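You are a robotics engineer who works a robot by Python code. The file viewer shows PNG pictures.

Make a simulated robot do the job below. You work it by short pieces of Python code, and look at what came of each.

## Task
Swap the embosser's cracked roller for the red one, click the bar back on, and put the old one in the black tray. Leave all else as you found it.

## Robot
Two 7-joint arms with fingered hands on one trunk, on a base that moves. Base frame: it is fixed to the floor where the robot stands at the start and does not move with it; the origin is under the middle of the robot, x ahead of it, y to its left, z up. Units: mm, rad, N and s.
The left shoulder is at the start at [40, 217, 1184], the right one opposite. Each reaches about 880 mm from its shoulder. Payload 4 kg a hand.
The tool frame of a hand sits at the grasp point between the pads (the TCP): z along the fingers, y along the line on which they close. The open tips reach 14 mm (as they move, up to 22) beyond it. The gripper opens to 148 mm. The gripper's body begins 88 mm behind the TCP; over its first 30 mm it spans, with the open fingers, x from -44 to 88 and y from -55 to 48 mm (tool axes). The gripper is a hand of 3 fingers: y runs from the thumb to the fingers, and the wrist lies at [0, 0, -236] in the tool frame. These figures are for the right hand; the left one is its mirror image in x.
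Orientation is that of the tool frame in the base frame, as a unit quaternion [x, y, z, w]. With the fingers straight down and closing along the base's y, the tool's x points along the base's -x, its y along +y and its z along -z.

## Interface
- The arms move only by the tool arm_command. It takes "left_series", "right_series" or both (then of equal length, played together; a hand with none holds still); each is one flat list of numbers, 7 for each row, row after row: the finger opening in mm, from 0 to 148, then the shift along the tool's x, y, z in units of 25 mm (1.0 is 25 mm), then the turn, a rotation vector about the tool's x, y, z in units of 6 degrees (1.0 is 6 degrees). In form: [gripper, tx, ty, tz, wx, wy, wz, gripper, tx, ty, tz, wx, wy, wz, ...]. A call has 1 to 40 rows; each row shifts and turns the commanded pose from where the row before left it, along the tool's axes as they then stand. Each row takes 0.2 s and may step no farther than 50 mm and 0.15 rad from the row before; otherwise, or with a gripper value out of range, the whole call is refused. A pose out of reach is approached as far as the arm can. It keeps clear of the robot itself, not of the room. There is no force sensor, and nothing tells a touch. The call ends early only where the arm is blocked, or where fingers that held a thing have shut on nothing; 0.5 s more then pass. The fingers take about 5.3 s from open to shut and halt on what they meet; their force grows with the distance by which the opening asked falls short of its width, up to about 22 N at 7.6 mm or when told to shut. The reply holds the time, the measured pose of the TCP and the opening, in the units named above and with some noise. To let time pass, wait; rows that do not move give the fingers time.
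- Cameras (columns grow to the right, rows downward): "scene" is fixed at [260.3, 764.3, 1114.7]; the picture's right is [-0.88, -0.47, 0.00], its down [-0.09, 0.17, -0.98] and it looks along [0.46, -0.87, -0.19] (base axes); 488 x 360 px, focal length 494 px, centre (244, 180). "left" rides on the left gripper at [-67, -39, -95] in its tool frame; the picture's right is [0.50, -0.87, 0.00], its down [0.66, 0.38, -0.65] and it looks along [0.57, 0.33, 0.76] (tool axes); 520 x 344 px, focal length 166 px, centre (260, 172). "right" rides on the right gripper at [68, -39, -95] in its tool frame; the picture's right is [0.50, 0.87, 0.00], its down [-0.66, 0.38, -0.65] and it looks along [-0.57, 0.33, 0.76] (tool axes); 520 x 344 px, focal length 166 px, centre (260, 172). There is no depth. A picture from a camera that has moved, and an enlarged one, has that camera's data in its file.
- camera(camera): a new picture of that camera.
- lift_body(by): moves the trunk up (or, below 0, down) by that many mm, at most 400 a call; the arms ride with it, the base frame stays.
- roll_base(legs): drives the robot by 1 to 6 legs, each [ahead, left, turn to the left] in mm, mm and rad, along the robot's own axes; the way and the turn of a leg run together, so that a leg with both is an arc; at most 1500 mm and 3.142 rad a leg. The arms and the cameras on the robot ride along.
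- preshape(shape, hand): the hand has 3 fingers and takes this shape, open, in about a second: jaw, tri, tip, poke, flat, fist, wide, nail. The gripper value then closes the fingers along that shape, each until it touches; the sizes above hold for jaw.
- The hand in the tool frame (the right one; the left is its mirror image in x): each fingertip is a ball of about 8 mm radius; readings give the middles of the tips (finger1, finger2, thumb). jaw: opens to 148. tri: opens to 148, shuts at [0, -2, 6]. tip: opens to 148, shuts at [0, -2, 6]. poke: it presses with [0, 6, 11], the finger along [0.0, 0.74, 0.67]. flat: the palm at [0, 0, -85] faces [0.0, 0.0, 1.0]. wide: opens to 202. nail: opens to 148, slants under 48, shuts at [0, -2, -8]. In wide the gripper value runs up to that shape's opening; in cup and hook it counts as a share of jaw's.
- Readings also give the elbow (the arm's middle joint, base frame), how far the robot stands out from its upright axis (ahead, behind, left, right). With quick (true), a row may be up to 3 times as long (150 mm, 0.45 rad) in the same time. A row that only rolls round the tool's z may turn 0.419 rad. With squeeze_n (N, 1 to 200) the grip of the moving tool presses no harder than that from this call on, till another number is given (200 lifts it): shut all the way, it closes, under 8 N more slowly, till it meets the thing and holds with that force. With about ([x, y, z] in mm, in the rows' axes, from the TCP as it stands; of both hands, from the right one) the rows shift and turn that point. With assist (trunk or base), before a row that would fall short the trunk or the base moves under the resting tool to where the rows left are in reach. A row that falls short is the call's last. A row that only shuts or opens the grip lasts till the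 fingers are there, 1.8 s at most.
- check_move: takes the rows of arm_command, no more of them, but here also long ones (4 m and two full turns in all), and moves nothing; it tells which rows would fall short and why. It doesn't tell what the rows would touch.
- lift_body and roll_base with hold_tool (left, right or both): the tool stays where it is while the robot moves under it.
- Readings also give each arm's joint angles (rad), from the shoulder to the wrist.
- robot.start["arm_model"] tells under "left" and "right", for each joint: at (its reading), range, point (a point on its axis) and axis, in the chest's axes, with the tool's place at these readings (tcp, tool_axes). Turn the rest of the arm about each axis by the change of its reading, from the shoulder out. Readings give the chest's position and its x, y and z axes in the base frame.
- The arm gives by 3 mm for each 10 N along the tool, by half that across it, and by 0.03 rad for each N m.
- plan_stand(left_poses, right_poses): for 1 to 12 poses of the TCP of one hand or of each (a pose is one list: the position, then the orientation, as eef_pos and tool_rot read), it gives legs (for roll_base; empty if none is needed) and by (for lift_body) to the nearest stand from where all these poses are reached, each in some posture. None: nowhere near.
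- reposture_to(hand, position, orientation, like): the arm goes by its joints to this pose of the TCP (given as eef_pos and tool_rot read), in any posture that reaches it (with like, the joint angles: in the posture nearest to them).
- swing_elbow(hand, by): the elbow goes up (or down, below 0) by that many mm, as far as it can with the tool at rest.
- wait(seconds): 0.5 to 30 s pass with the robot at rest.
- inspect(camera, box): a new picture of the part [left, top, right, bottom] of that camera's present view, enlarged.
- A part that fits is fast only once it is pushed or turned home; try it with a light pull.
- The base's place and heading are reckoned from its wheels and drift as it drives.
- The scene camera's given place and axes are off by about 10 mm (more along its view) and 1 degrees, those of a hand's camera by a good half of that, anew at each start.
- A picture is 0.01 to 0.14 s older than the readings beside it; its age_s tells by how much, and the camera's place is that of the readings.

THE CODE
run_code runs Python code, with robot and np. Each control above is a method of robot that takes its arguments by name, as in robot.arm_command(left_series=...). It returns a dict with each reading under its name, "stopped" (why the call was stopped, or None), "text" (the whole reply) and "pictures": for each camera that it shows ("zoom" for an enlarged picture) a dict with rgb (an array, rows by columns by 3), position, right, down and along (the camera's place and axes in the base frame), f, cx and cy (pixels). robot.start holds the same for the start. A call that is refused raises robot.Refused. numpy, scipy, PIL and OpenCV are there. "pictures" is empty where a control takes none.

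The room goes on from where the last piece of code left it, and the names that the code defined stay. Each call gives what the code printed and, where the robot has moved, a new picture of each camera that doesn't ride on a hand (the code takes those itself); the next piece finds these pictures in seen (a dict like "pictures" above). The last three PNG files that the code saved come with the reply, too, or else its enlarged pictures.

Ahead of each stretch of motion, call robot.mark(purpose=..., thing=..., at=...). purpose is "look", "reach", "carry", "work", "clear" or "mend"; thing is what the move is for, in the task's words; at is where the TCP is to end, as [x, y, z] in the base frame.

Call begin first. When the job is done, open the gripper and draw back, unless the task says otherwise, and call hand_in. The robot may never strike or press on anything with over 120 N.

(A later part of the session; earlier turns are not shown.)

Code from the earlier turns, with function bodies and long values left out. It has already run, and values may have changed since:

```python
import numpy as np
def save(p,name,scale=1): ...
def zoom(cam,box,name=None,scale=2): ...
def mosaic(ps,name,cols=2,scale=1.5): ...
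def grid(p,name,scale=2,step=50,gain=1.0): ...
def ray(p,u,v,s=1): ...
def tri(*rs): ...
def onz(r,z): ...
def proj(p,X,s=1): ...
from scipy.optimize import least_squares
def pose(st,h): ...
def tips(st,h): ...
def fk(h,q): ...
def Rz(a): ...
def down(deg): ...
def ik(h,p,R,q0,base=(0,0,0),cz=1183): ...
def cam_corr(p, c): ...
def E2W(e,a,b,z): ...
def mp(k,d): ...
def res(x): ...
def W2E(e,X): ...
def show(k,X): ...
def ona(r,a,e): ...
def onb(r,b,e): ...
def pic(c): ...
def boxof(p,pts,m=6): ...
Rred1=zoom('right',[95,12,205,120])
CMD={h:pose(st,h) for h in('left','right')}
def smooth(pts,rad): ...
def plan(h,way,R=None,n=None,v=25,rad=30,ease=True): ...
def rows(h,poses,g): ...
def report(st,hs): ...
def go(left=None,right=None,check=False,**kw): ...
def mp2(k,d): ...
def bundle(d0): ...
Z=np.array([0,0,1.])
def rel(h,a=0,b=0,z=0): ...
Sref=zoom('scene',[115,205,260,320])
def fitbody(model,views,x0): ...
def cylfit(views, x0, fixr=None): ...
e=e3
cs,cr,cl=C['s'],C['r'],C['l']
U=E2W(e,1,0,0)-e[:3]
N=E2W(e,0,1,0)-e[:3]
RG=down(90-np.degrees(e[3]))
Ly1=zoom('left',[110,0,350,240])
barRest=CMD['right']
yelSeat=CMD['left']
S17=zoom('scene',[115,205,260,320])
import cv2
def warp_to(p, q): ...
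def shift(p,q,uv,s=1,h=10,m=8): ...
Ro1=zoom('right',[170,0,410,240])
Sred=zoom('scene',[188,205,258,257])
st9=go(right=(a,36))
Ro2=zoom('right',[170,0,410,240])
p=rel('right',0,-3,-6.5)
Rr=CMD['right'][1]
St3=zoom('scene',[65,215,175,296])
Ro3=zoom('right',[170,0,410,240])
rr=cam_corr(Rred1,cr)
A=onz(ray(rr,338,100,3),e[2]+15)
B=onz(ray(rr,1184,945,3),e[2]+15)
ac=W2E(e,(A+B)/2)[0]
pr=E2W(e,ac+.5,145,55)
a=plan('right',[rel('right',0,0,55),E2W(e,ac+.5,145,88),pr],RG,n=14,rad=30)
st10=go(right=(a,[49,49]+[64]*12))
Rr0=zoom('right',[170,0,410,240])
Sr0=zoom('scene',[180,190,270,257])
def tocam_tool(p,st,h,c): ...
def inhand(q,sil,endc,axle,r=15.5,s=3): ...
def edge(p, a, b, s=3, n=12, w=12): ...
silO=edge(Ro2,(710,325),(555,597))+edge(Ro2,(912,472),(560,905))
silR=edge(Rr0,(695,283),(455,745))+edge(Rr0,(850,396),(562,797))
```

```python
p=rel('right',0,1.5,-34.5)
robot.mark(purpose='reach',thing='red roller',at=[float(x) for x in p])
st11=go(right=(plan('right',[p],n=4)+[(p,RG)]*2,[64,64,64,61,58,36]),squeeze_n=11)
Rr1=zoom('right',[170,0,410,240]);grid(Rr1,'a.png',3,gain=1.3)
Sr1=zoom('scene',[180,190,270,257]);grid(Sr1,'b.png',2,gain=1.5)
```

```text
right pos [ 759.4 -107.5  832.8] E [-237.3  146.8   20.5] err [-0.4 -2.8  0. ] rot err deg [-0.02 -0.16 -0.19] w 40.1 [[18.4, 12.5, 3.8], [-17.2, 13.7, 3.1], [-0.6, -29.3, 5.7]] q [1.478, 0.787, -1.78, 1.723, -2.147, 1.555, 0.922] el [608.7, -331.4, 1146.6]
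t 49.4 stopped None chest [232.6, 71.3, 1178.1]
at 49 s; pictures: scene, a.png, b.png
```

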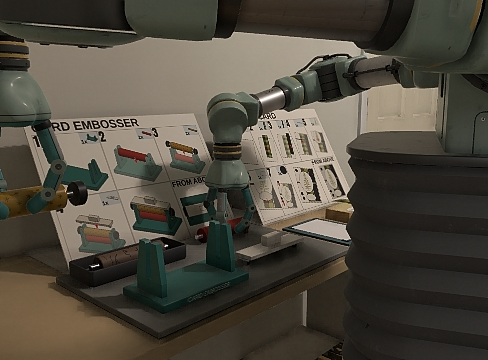

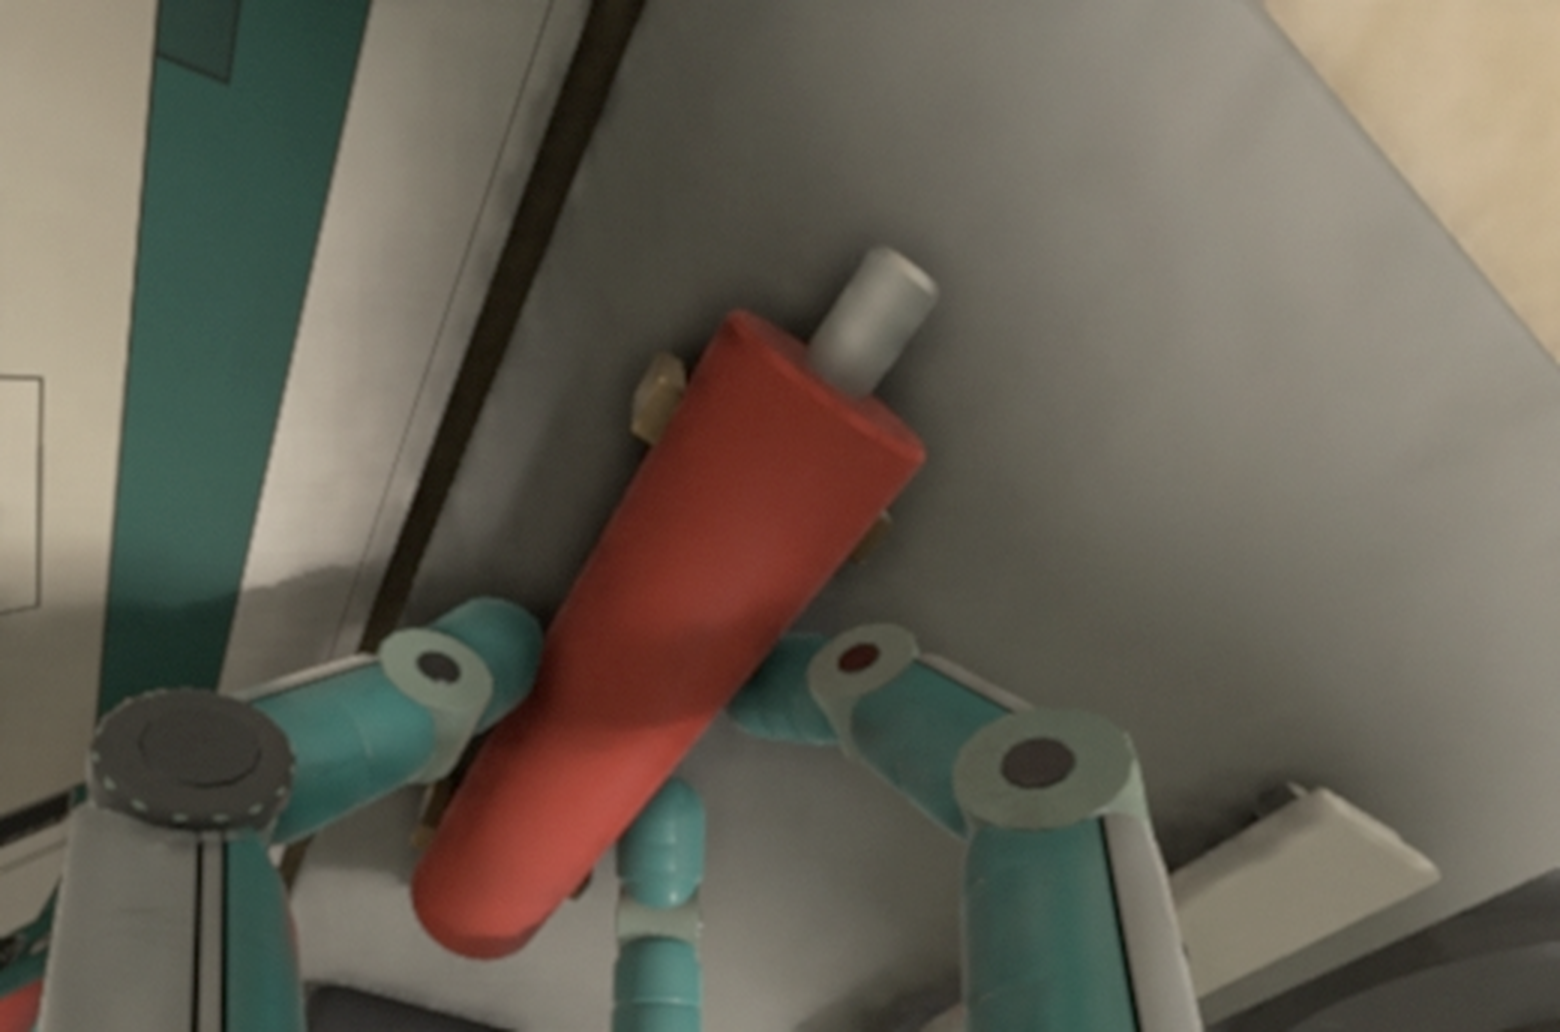

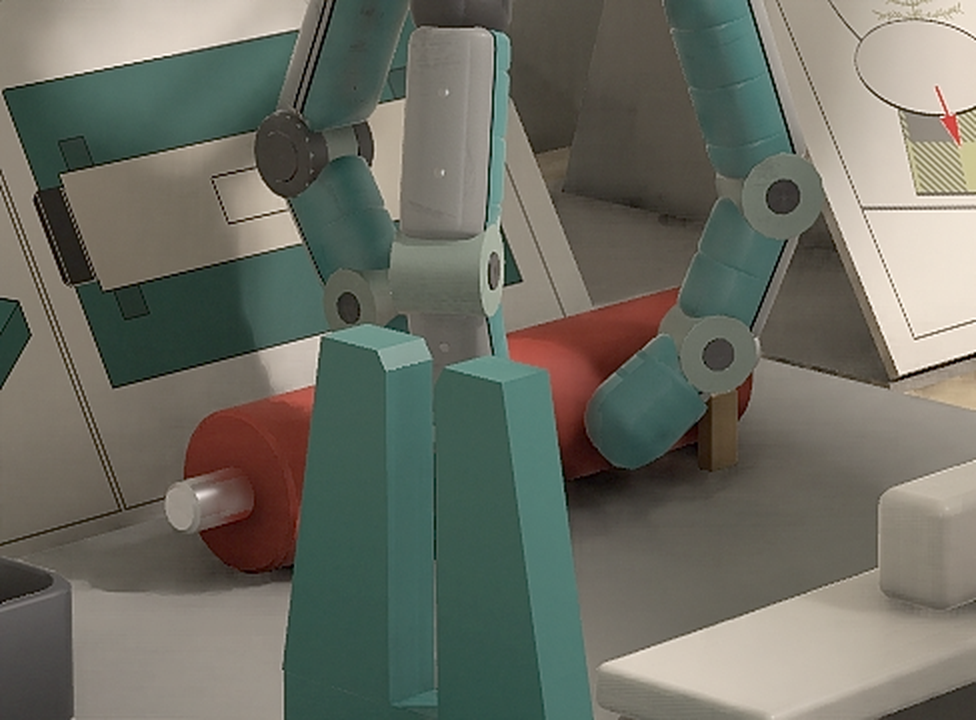

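```python
p=E2W(e,0,-9,114)
robot.mark(purpose='carry',thing='red roller',at=[float(x) for x in E2W(e,0,-9,43)])
a=plan('right',[rel('right',0,0,70),E2W(e,-150,90,140),E2W(e,0,-9,140),p],RG,n=18,rad=35)
print([W2E(e,x[0]).round().tolist() for x in a])
st12=go(right=(a,36))
Rr2=zoom('right',[170,0,410,240]);grid(Rr2,'a.png',3,gain=1.3)
Sr2=zoom('scene',[125,185,245,273]);grid(Sr2,'b.png',3,gain=1.5)
Lr2=zoom('left',boxof(cam_corr(pic('left'),cl),[E2W(e,80,b,z) for b in(-30,30) for z in(60,135)],4));grid(Lr2,'c.png',2,gain=1.4)
```

```text
[[-234.0, 147.0, 30.0], [-234.0, 147.0, 43.0], [-234.0, 146.0, 60.0], [-231.0, 144.0, 79.0], [-220.0, 137.0, 97.0], [-203.0, 125.0, 109.0], [-184.0, 112.0, 120.0], [-163.0, 99.0, 131.0], [-141.0, 84.0, 138.0], [-119.0, 69.0, 140.0], [-97.0, 55.0, 140.0], [-75.0, 41.0, 140.0], [-55.0, 27.0, 140.0], [-37.0, 15.0, 140.0], [-20.0, 4.0, 139.0], [-7.0, -4.0, 134.0], [-1.0, -9.0, 123.0], [-0.0, -9.0, 114.0]]
right pos [671.4 161.7 926. ] E [ -0.9  -9.2 113.7] err [-0.4 -0.8 -0.3] rot err deg [-0.18 -0.14 -0.19] w 39.8 [[17.6, 12.4, 5.0], [-17.2, 12.2, 4.0], [-0.1, -30.9, 6.2]] q [1.6, 0.175, -1.653, 1.7, -2.124, 1.801, 1.382] el [662.4, -118.4, 1187.4]
t 54.2 stopped None chest [231.7, 72.6, 1178.5]
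at 54 s; pictures: scene, a.png, b.png, c.png
```

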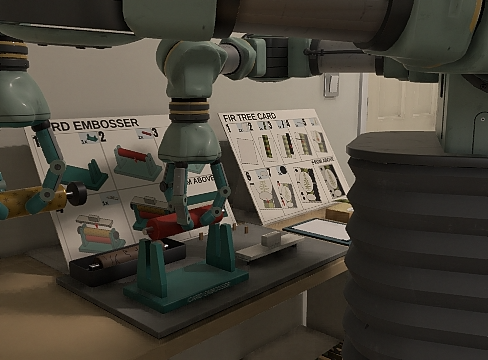

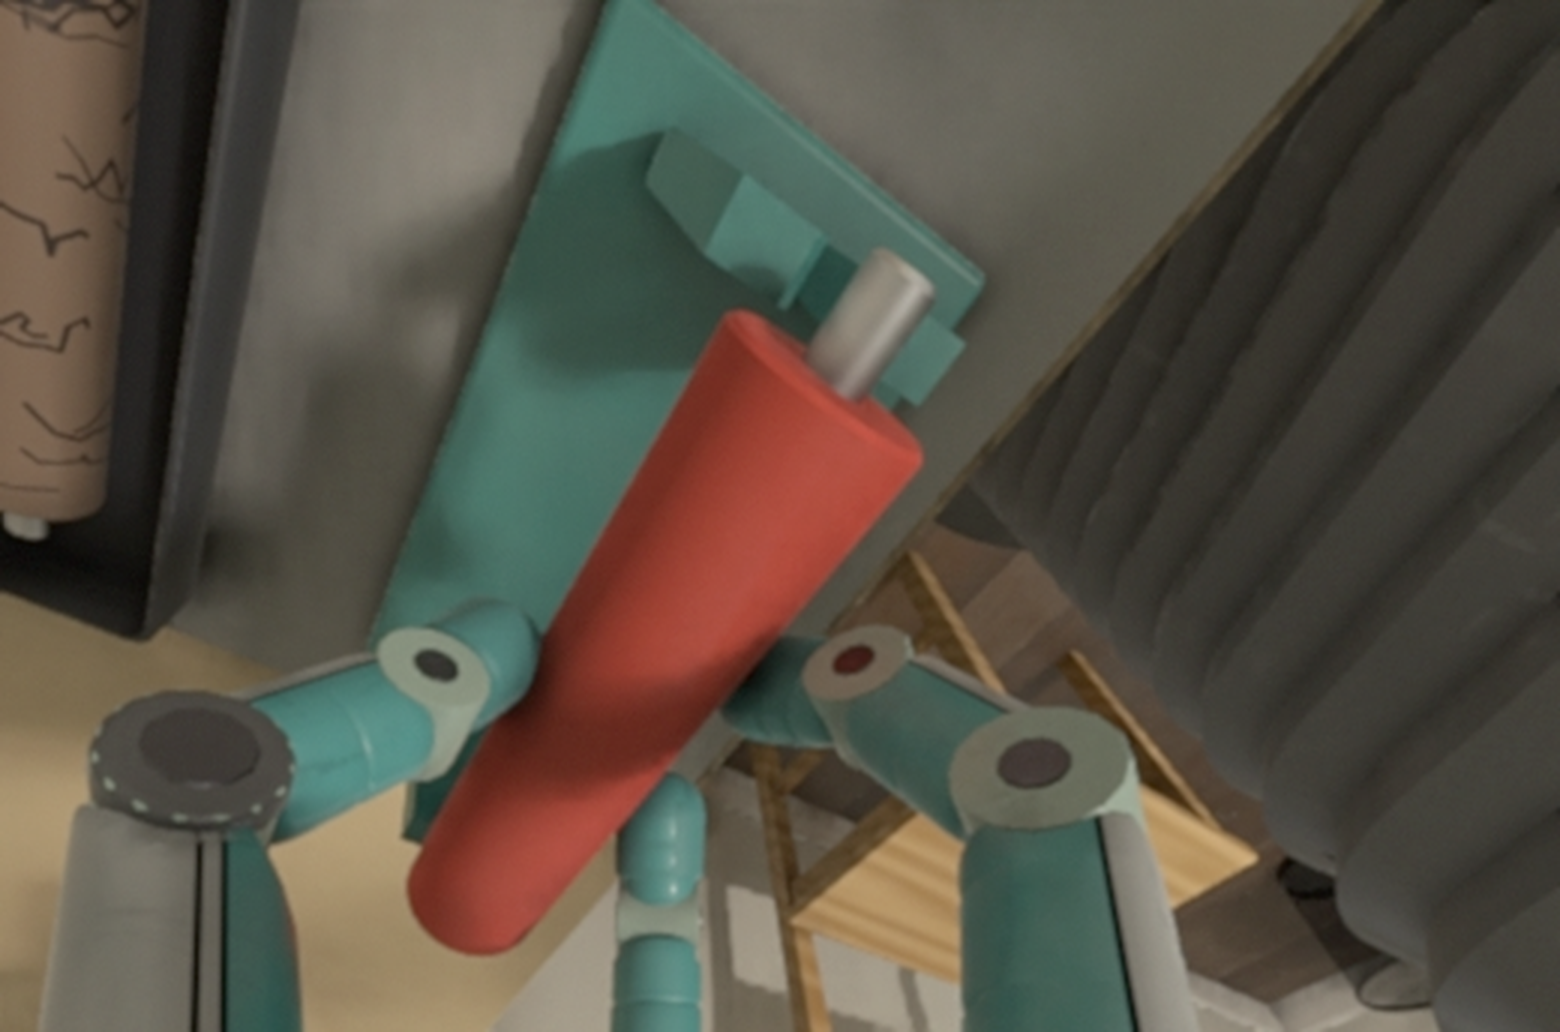

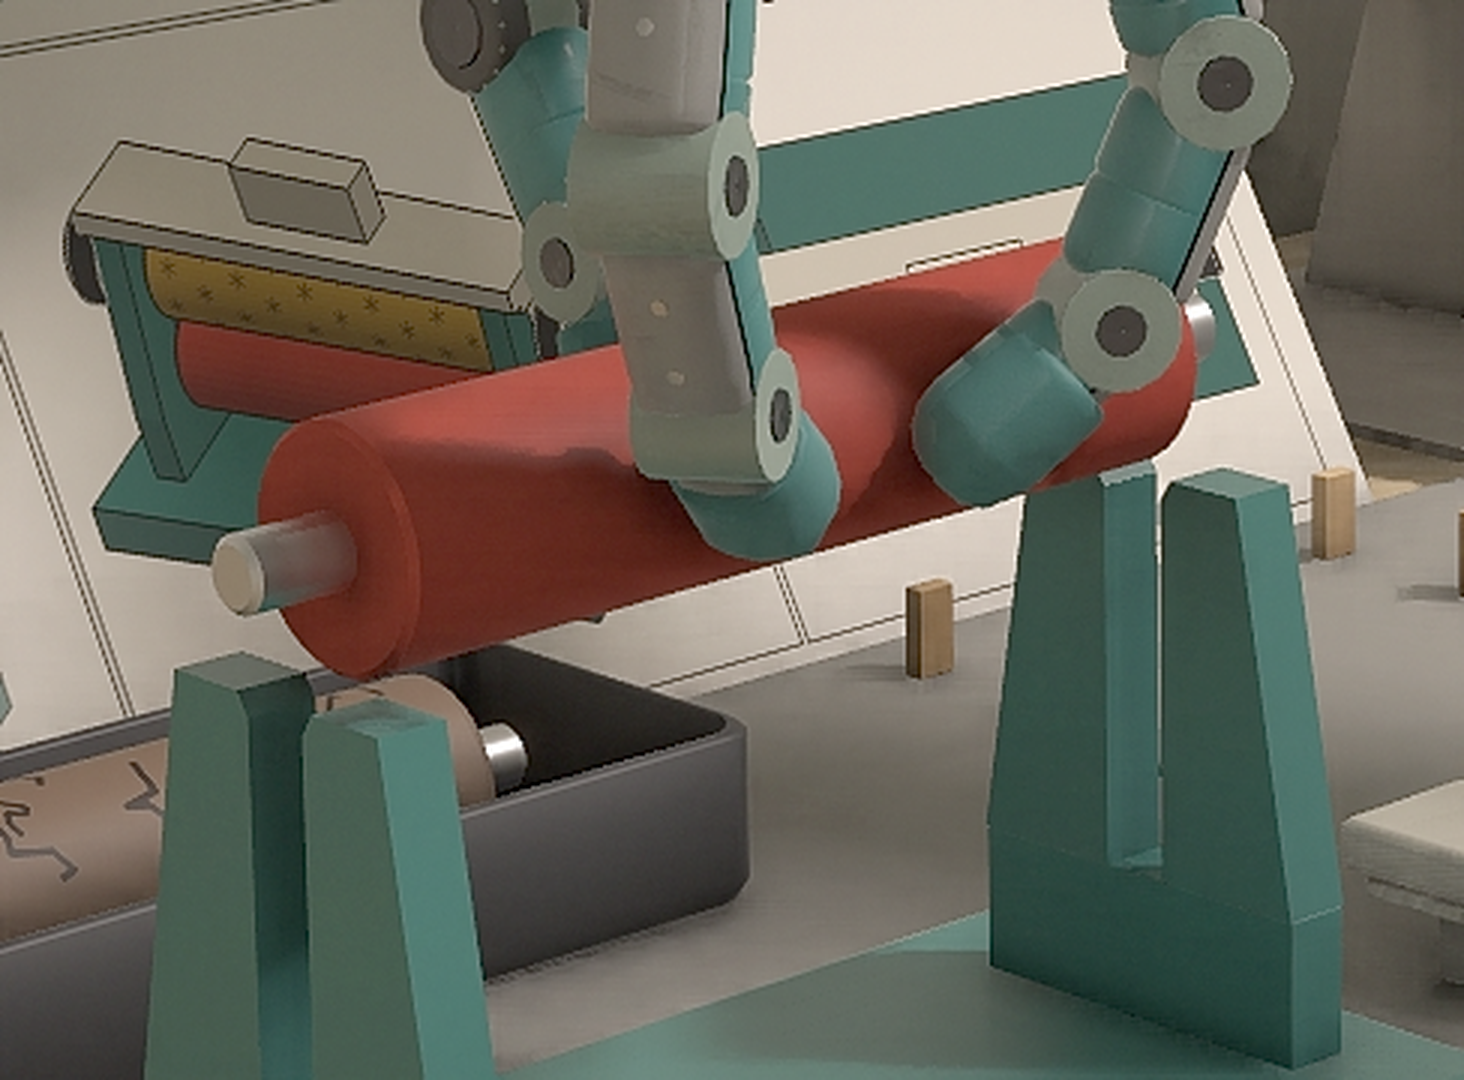

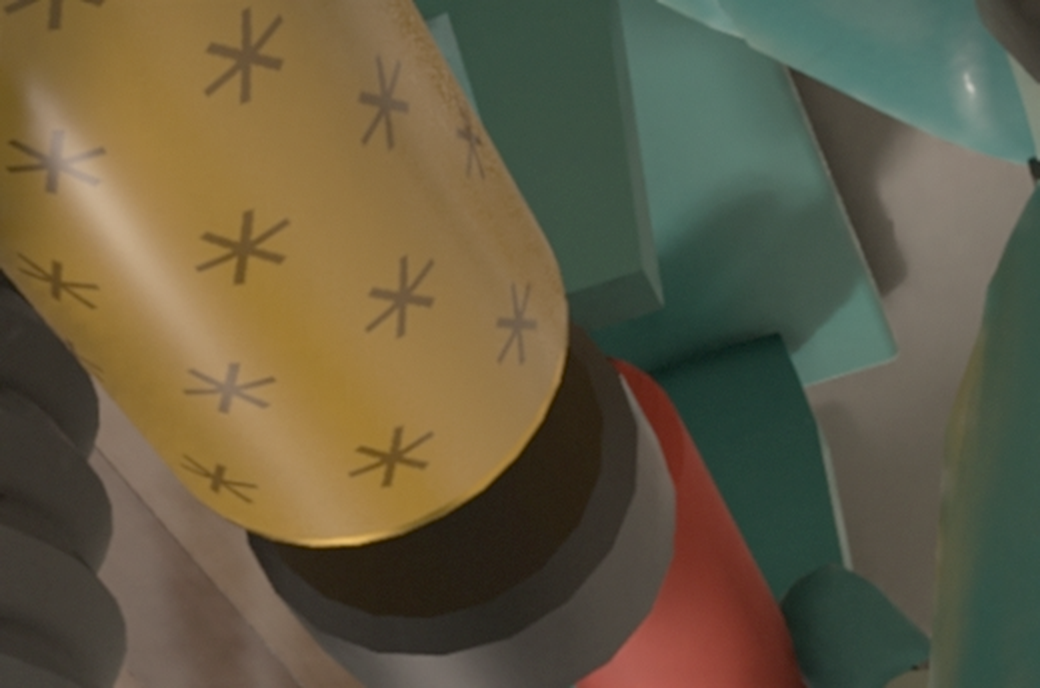

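```python
q=cam_corr(Rr2,cr)
for k,uv in dict(Bi=(703,249),Bo=(745,174),Fo=(966,346),Fi=(917,405)).items(): show(k,onz(ray(q,*uv,3),e[2]+90.9))
sil=edge(Rr2,(710,338),(558,605))+edge(Rr2,(908,480),(560,905))
sq=cam_corr(Sr2,cs)
silS=edge(Sr2,(350,408),(600,349),w=8)+edge(Sr2,(790,304),(1040,246),w=6)+edge(Sr2,(430,660),(960,513),w=8)
x=cylfit([(q,3,sil),(sq,3,silS)],[0,0,112])
for uv in[(731,306),(926,453),(877,247),(936,288)]: show('end',onz(ray(q,*uv,3),e[2]+x[1]))
inhand(tocam_tool(Rr2,st12,'right',cr),sil,[(731,306),(926,453)],[(877,247),(936,288)],r=16)
show('axleL',ona(ray(sq,237,574,3),80,e));show('old axle',ona(ray(cam_corr(S17,cs),233,449,2),80,e))
for k,uv in dict(slotB=(245,712),slotF=(303,735),topB=(175,669),topF=(380,738)).items(): show(k,ona(ray(sq,*uv,3),76.2,e))
for k,uv in dict(slotB=(1106,486),slotF=(1161,503),topF=(1240,498)).items(): show(k,ona(ray(sq,*uv,3),-66.2,e))
q1=cam_corr(Ro1,cr)
for k,uv in dict(Bi=(783,411),Bo=(891,250),Fo=(1291,572),Fi=(1169,670)).items(): show('seat '+k,onz(ray(q1,*uv,3),e[2]+90.9))
grid(zoom('right',[270,25,370,115]),'a.png',2,gain=1.3)
```

```text
Bi [684.3  91.5 903.2] [-65.1  21.8  90.9]
Bo [681.4  82.4 903.2] [-74.8  21.4  90.9]
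Fo [642.7  93.2 903.2] [-74.5 -18.8  90.9]
Fi [645.7 102.6 903.2] [-64.7 -18.3  90.9]
cyl b,z [  2.  107.9] db/da,dz/da deg [ 0.75 -0.83] r 15.98 [ 0.08 -0.19 -0.03 -0.09  0.08  0.09 -0.03 -0.01  0.12 -0.02]
end [680.7  94.8 920.2] [-63.   17.4 107.9]
end [648.4 105.  920.2] [-61.7 -16.4 107.9]
end [665.8  84.7 920.2] [-76.6   5.8 107.9]
end [657.   86.7 920.2] [-77.   -3.3 107.9]
y,z [-10.7   6.9] dy/dx,dz/dx [ 0.04 -1.76] end [np.float64(61.8), np.float64(61.9)] axle [np.float64(75.7), np.float64(76.1)] [ 0. -0.  0. -0.]
axleL [703.7 236.7 919.6] [ 80.    2.1 107.3]
old axle [702.1 237.2 851.7] [80.   0.5 39.4]
slotB [707.3 231.8 900.7] [76.2  6.8 88.5]
slotF [696.3 234.8 900.3] [76.2 -4.6 88.1]
topB [720.8 228.1 903.1] [76.2 20.8 90.9]
topF [681.8 238.8 903.2] [ 76.2 -19.5  90.9]
slotB [668.7  94.7 900.1] [-66.2   5.9  87.8]
slotF [658.4  97.6 899.7] [-66.2  -4.8  87.4]
topF [643.8 101.6 903.2] [-66.2 -19.9  91. ]
seat Bi [684.5  91.8 903.2] [-64.9  21.9  90.9]
seat Bo [681.8  82.2 903.2] [-74.8  21.9  90.9]
seat Fo [643.6  92.7 903.2] [-74.8 -17.8  90.9]
seat Fi [646.1 102.5 903.2] [-64.7 -18.   90.9]
at 54 s; pictures: a.png
```

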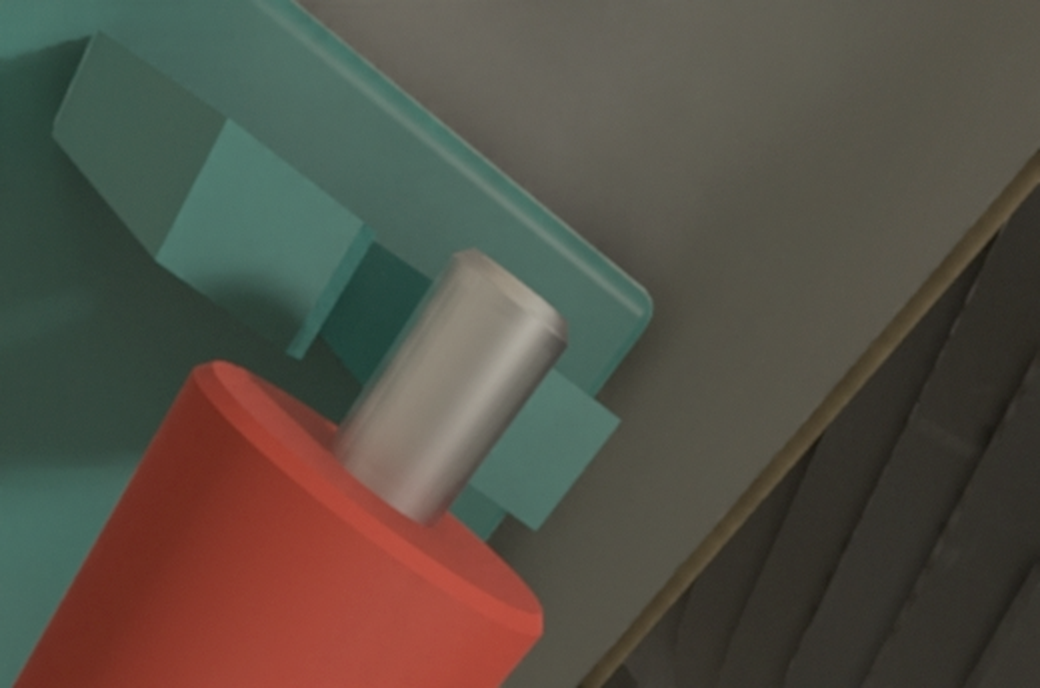

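```python
p=rel('right',-0.7,-0.1,-28)
st=go(right=(plan('right',[rel('right',-0.7,-0.1,-1),p],n=6,rad=1),36))
Rr3=zoom('right',[170,0,410,240]);grid(Rr3,'a.png',2,gain=1.3)
Sr3=zoom('scene',[115,205,260,320]);grid(Sr3,'b.png',2,gain=1.5)
print([shift(Sr3,Sref,uv,3) for uv in[(1305,640),(513,955),(1160,620)]],shift(Rr3,Rr2,(905,275),3,h=14),shift(Rr3,Rr2,(470,935),3,h=12))
```

```text
right pos [672.2 160.7 898.6] E [-1.7 -8.2 86.3] err [ 0.6 -1.2  0.3] rot err deg [-0.18 -0.14 -0.19] w 39.2 [[17.0, 13.0, 3.9], [-16.4, 13.0, 3.0], [-0.1, -30.9, 6.2]] q [1.55, 0.175, -1.679, 1.695, -2.161, 1.763, 1.398] el [666.1, -118.2, 1168.8]
t 56.2 stopped None chest [231.7, 72.6, 1178.5]
[([-1.05, 0.15], 0.94), ([-1.15, -0.45], 0.98), ([-0.95, -0.15], 0.97)] ([0.65, -0.65], 0.83) ([-2.55, -0.45], 0.85)
at 56 s; pictures: scene, a.png, b.png
```

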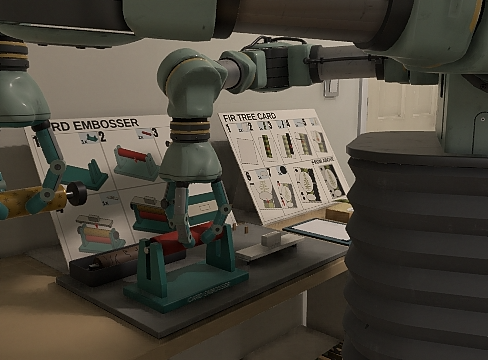

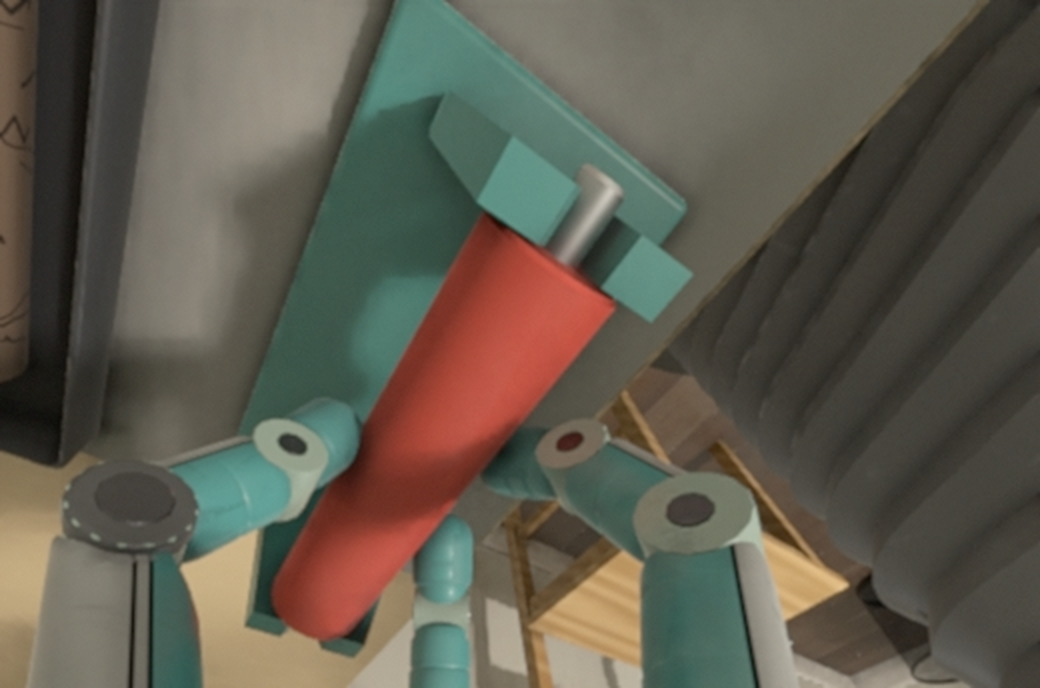

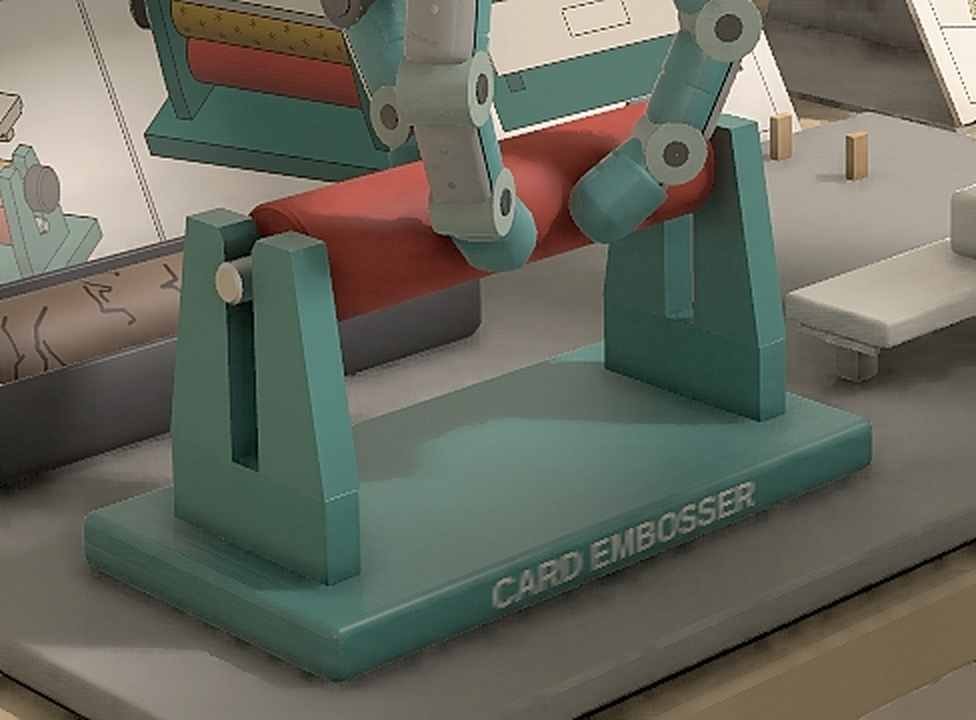

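```python
show('axle',ona(ray(cam_corr(Sr3,cs),227,283,2),80,e))
p=rel('right',0,-0.2,-41.3)
robot.mark(purpose='carry',thing='red roller',at=[float(x) for x in p])
st=go(right=(plan('right',[p],n=6),36))
Sr4=zoom('scene',[115,205,260,320]);grid(Sr4,'a.png',2,gain=1.5)
robot.mark(purpose='clear',thing='red roller',at=[float(x) for x in p])
st=go(right=([CMD['right']],[62]))
Sr5=zoom('scene',[115,205,260,320]);grid(Sr5,'b.png',2,gain=1.5)
Rr5=zoom('right',[170,0,410,240]);grid(Rr5,'c.png',3,gain=1.3)
print([shift(Sr5,Sref,uv,3) for uv in[(1305,640),(513,955),(1160,620)]],shift(Sr5,S17,(235,449),2))
```

```text
axle [702.1 237.2 892.2] [80.   0.4 80. ]
right pos [671.4 160.8 857.3] E [-1.8 -9.  45. ] err [ 0.  -1.1  0.3] rot err deg [-0.04 -0.32 -0.19] w 39.1 [[17.0, 13.0, 3.9], [-17.7, 13.2, 4.3], [-0.1, -30.9, 6.2]] q [1.477, 0.169, -1.714, 1.67, -2.211, 1.707, 1.417] el [662.7, -117.9, 1139.5]
t 58.0 stopped None chest [231.7, 72.5, 1178.5]
right pos [671.1 160.7 857.4] E [-1.9 -9.2 45.1] err [-0.3 -1.2  0.4] rot err deg [-0.18 -0.14 -0.19] w 60.9 [[31.6, 20.1, 6.1], [-32.5, 18.7, 5.7], [-0.6, -39.0, 5.2]] q [1.477, 0.169, -1.714, 1.672, -2.21, 1.709, 1.417] el [662.7, -117.9, 1139.5]
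t 59.1 stopped None chest [231.5, 72.6, 1178.5]
[([-1.05, 0.15], 0.94), ([-1.25, -0.45], 0.98), ([-1.05, -0.15], 0.98)] ([0.15, -0.25], 0.96)
at 59 s; pictures: scene, a.png, b.png, c.png
```

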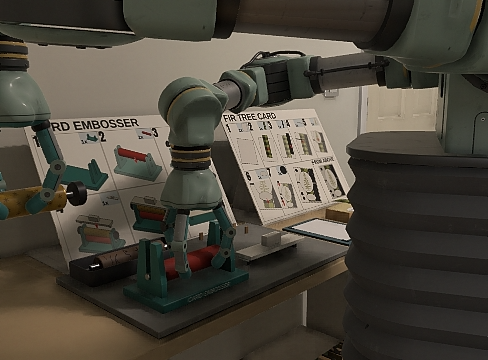

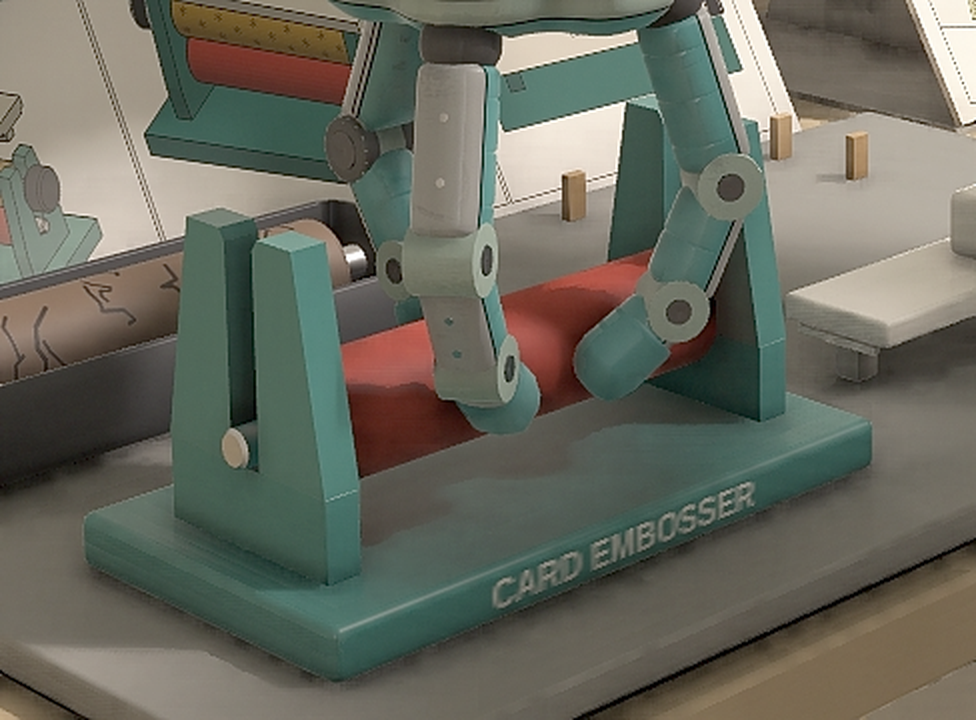

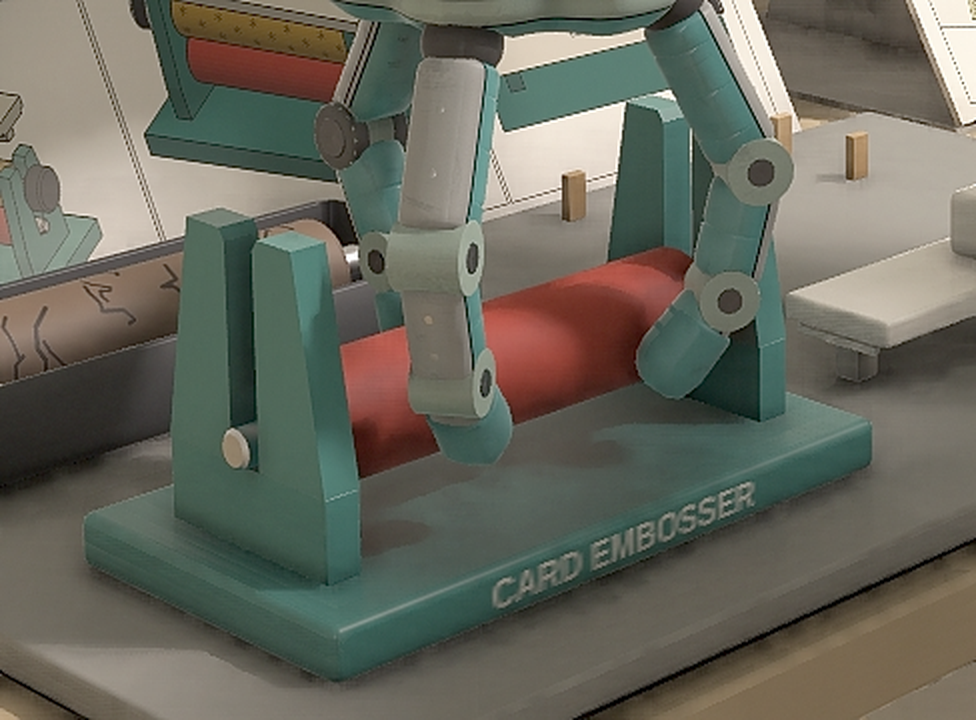

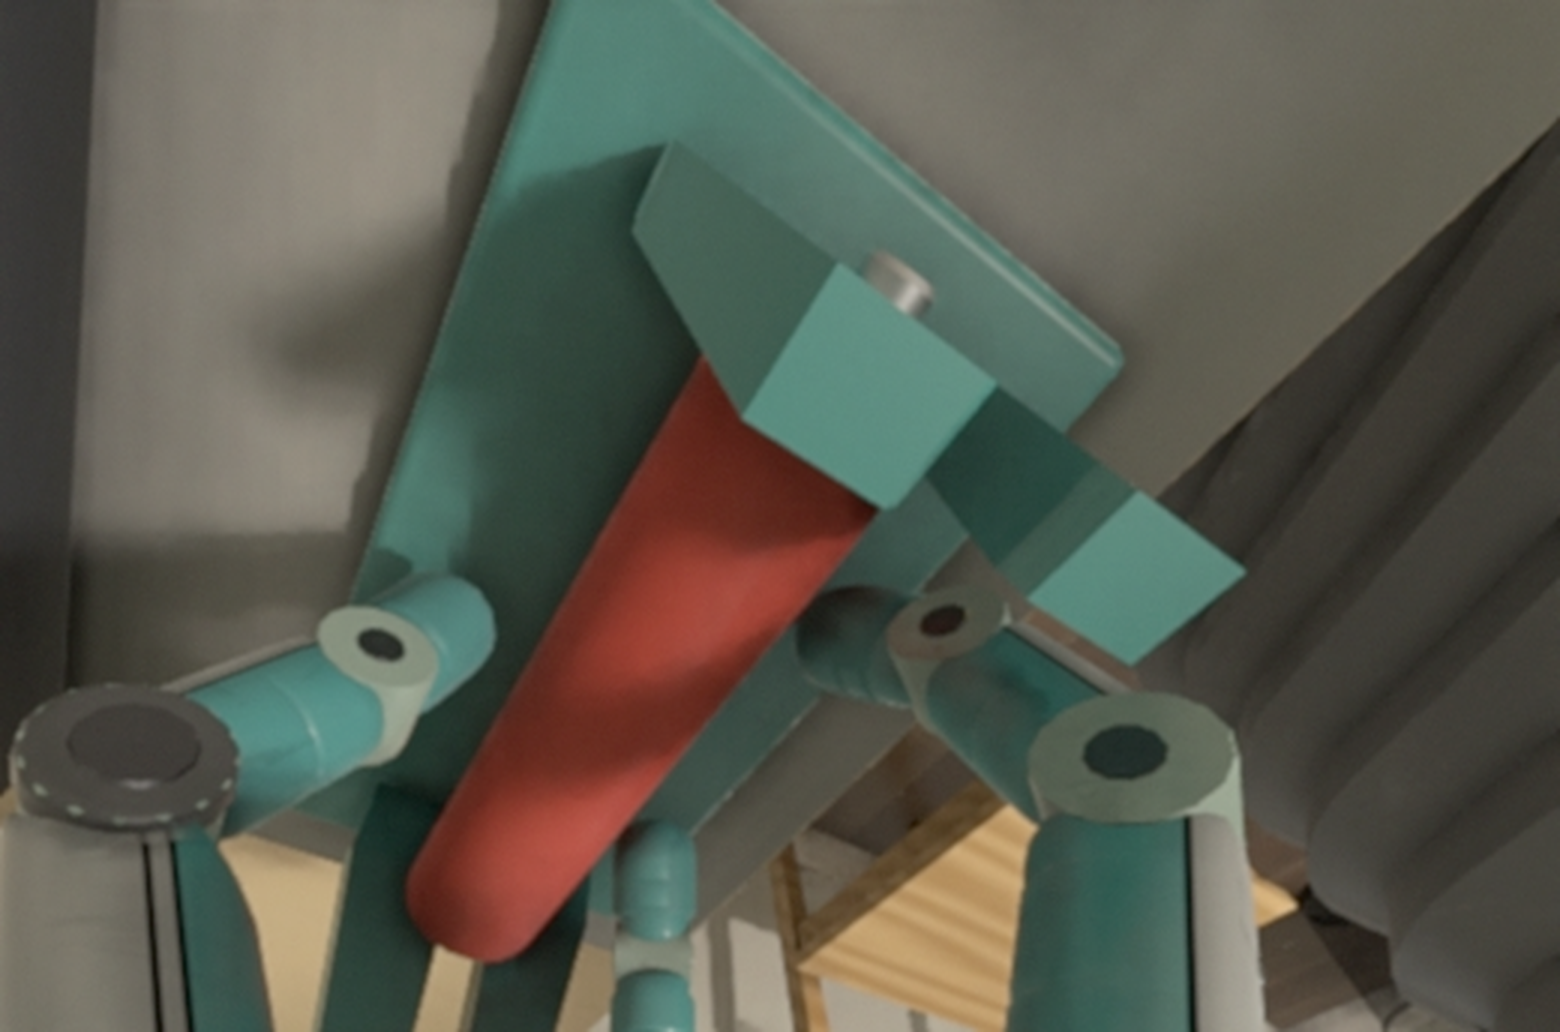

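```python
pb=barRest[0]+1*U-2.3*N-0.7*Z
pr_=plan('right',[rel('right',0,0,92),np.r_[pb[:2],e[2]+135],pb],barRest[1],n=18,rad=26)
py=yelSeat[0]+Z*44
pl_=[CMD['left']]*5+plan('left',[yelSeat[0]+Z*72,py],yelSeat[1],n=13,rad=22)
print([round(np.linalg.norm((a[0]-b[0])[:2])) for a,b in zip(pr_,pl_)]);print([W2E(e,a[0]).round().tolist() for a in pr_]);print([W2E(e,a[0]).round().tolist() for a in pl_])
robot.mark(purpose='carry',thing='yellow roller',at=[float(x) for x in yelSeat[0]])
st13=go(right=(pr_,[62]*4+[50]*14),left=(pl_,36))
Ly3=zoom('left',[110,0,350,240]);grid(Ly3,'a.png',3,gain=1.2)
Sy3=zoom('scene',[110,170,270,288]);grid(Sy3,'b.png',3,gain=1.5)
Rb2=zoom('right',[150,0,400,230]);grid(Rb2,'c.png',3,gain=1.2)
print([shift(Ly3,Ly1,uv,3) for uv in[(770,378),(905,665),(1045,915)]])
```

```text
[266, 266, 266, 266, 270, 280, 290, 296, 299, 300, 298, 295, 286, 261, 236, 217, 209, 209]
[[-1.0, -9.0, 54.0], [-1.0, -9.0, 68.0], [-1.0, -9.0, 85.0], [-1.0, -9.0, 105.0], [-4.0, -9.0, 127.0], [-26.0, -9.0, 136.0], [-52.0, -8.0, 136.0], [-79.0, -8.0, 136.0], [-106.0, -7.0, 136.0], [-134.0, -6.0, 136.0], [-161.0, -6.0, 135.0], [-187.0, -5.0, 135.0], [-206.0, -5.0, 121.0], [-208.0, -5.0, 99.0], [-208.0, -5.0, 79.0], [-208.0, -5.0, 62.0], [-208.0, -5.0, 49.0], [-208.0, -5.0, 39.0]]
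[[265.0, 0.0, 180.0], [265.0, 0.0, 180.0], [265.0, 0.0, 180.0], [265.0, 0.0, 180.0], [265.0, 0.0, 180.0], [254.0, -0.0, 179.0], [238.0, -1.0, 176.0], [217.0, -1.0, 174.0], [193.0, -2.0, 170.0], [166.0, -2.0, 167.0], [137.0, -3.0, 163.0], [108.0, -3.0, 159.0], [80.0, -4.0, 156.0], [53.0, -5.0, 152.0], [28.0, -5.0, 149.0], [9.0, -5.0, 142.0], [2.0, -6.0, 128.0], [1.0, -6.0, 117.0]]
left pos [672.9 161.2 931.1] E [ -1.   -7.6 118.8] err [-2.5 -1.6  1.5] rot err deg [-0.05  0.25  0.13] w 40.8 [[-18.3, 12.4, 3.4], [17.6, 12.2, 3.9], [-0.1, -30.1, 5.6]] q [1.449, 0.305, -1.421, 1.796, -2.384, 2.11, 0.339] el [572.4, 420.8, 1133.8]
right pos [619.7 -39.3 851.8] E [-208.4   -5.9   39.5] err [-1.2 -0.3  0.5] rot err deg [-0.16  0.02 -0.02] w 48.8 [[29.1, 16.0, 6.7], [-28.4, 16.1, 6.2], [-0.2, -33.4, 6.4]] q [1.471, 0.728, -1.759, 2.238, -2.311, 1.705, 1.426] el [614.8, -315.2, 1140.6]
t 64.0 stopped None chest [231.7, 69.7, 1171.9]
[([0.55, -0.55], 0.97), ([0.45, -0.55], 1.0), ([0.45, -0.25], 0.72)]
at 64 s; pictures: scene, a.png, b.png, c.png
```

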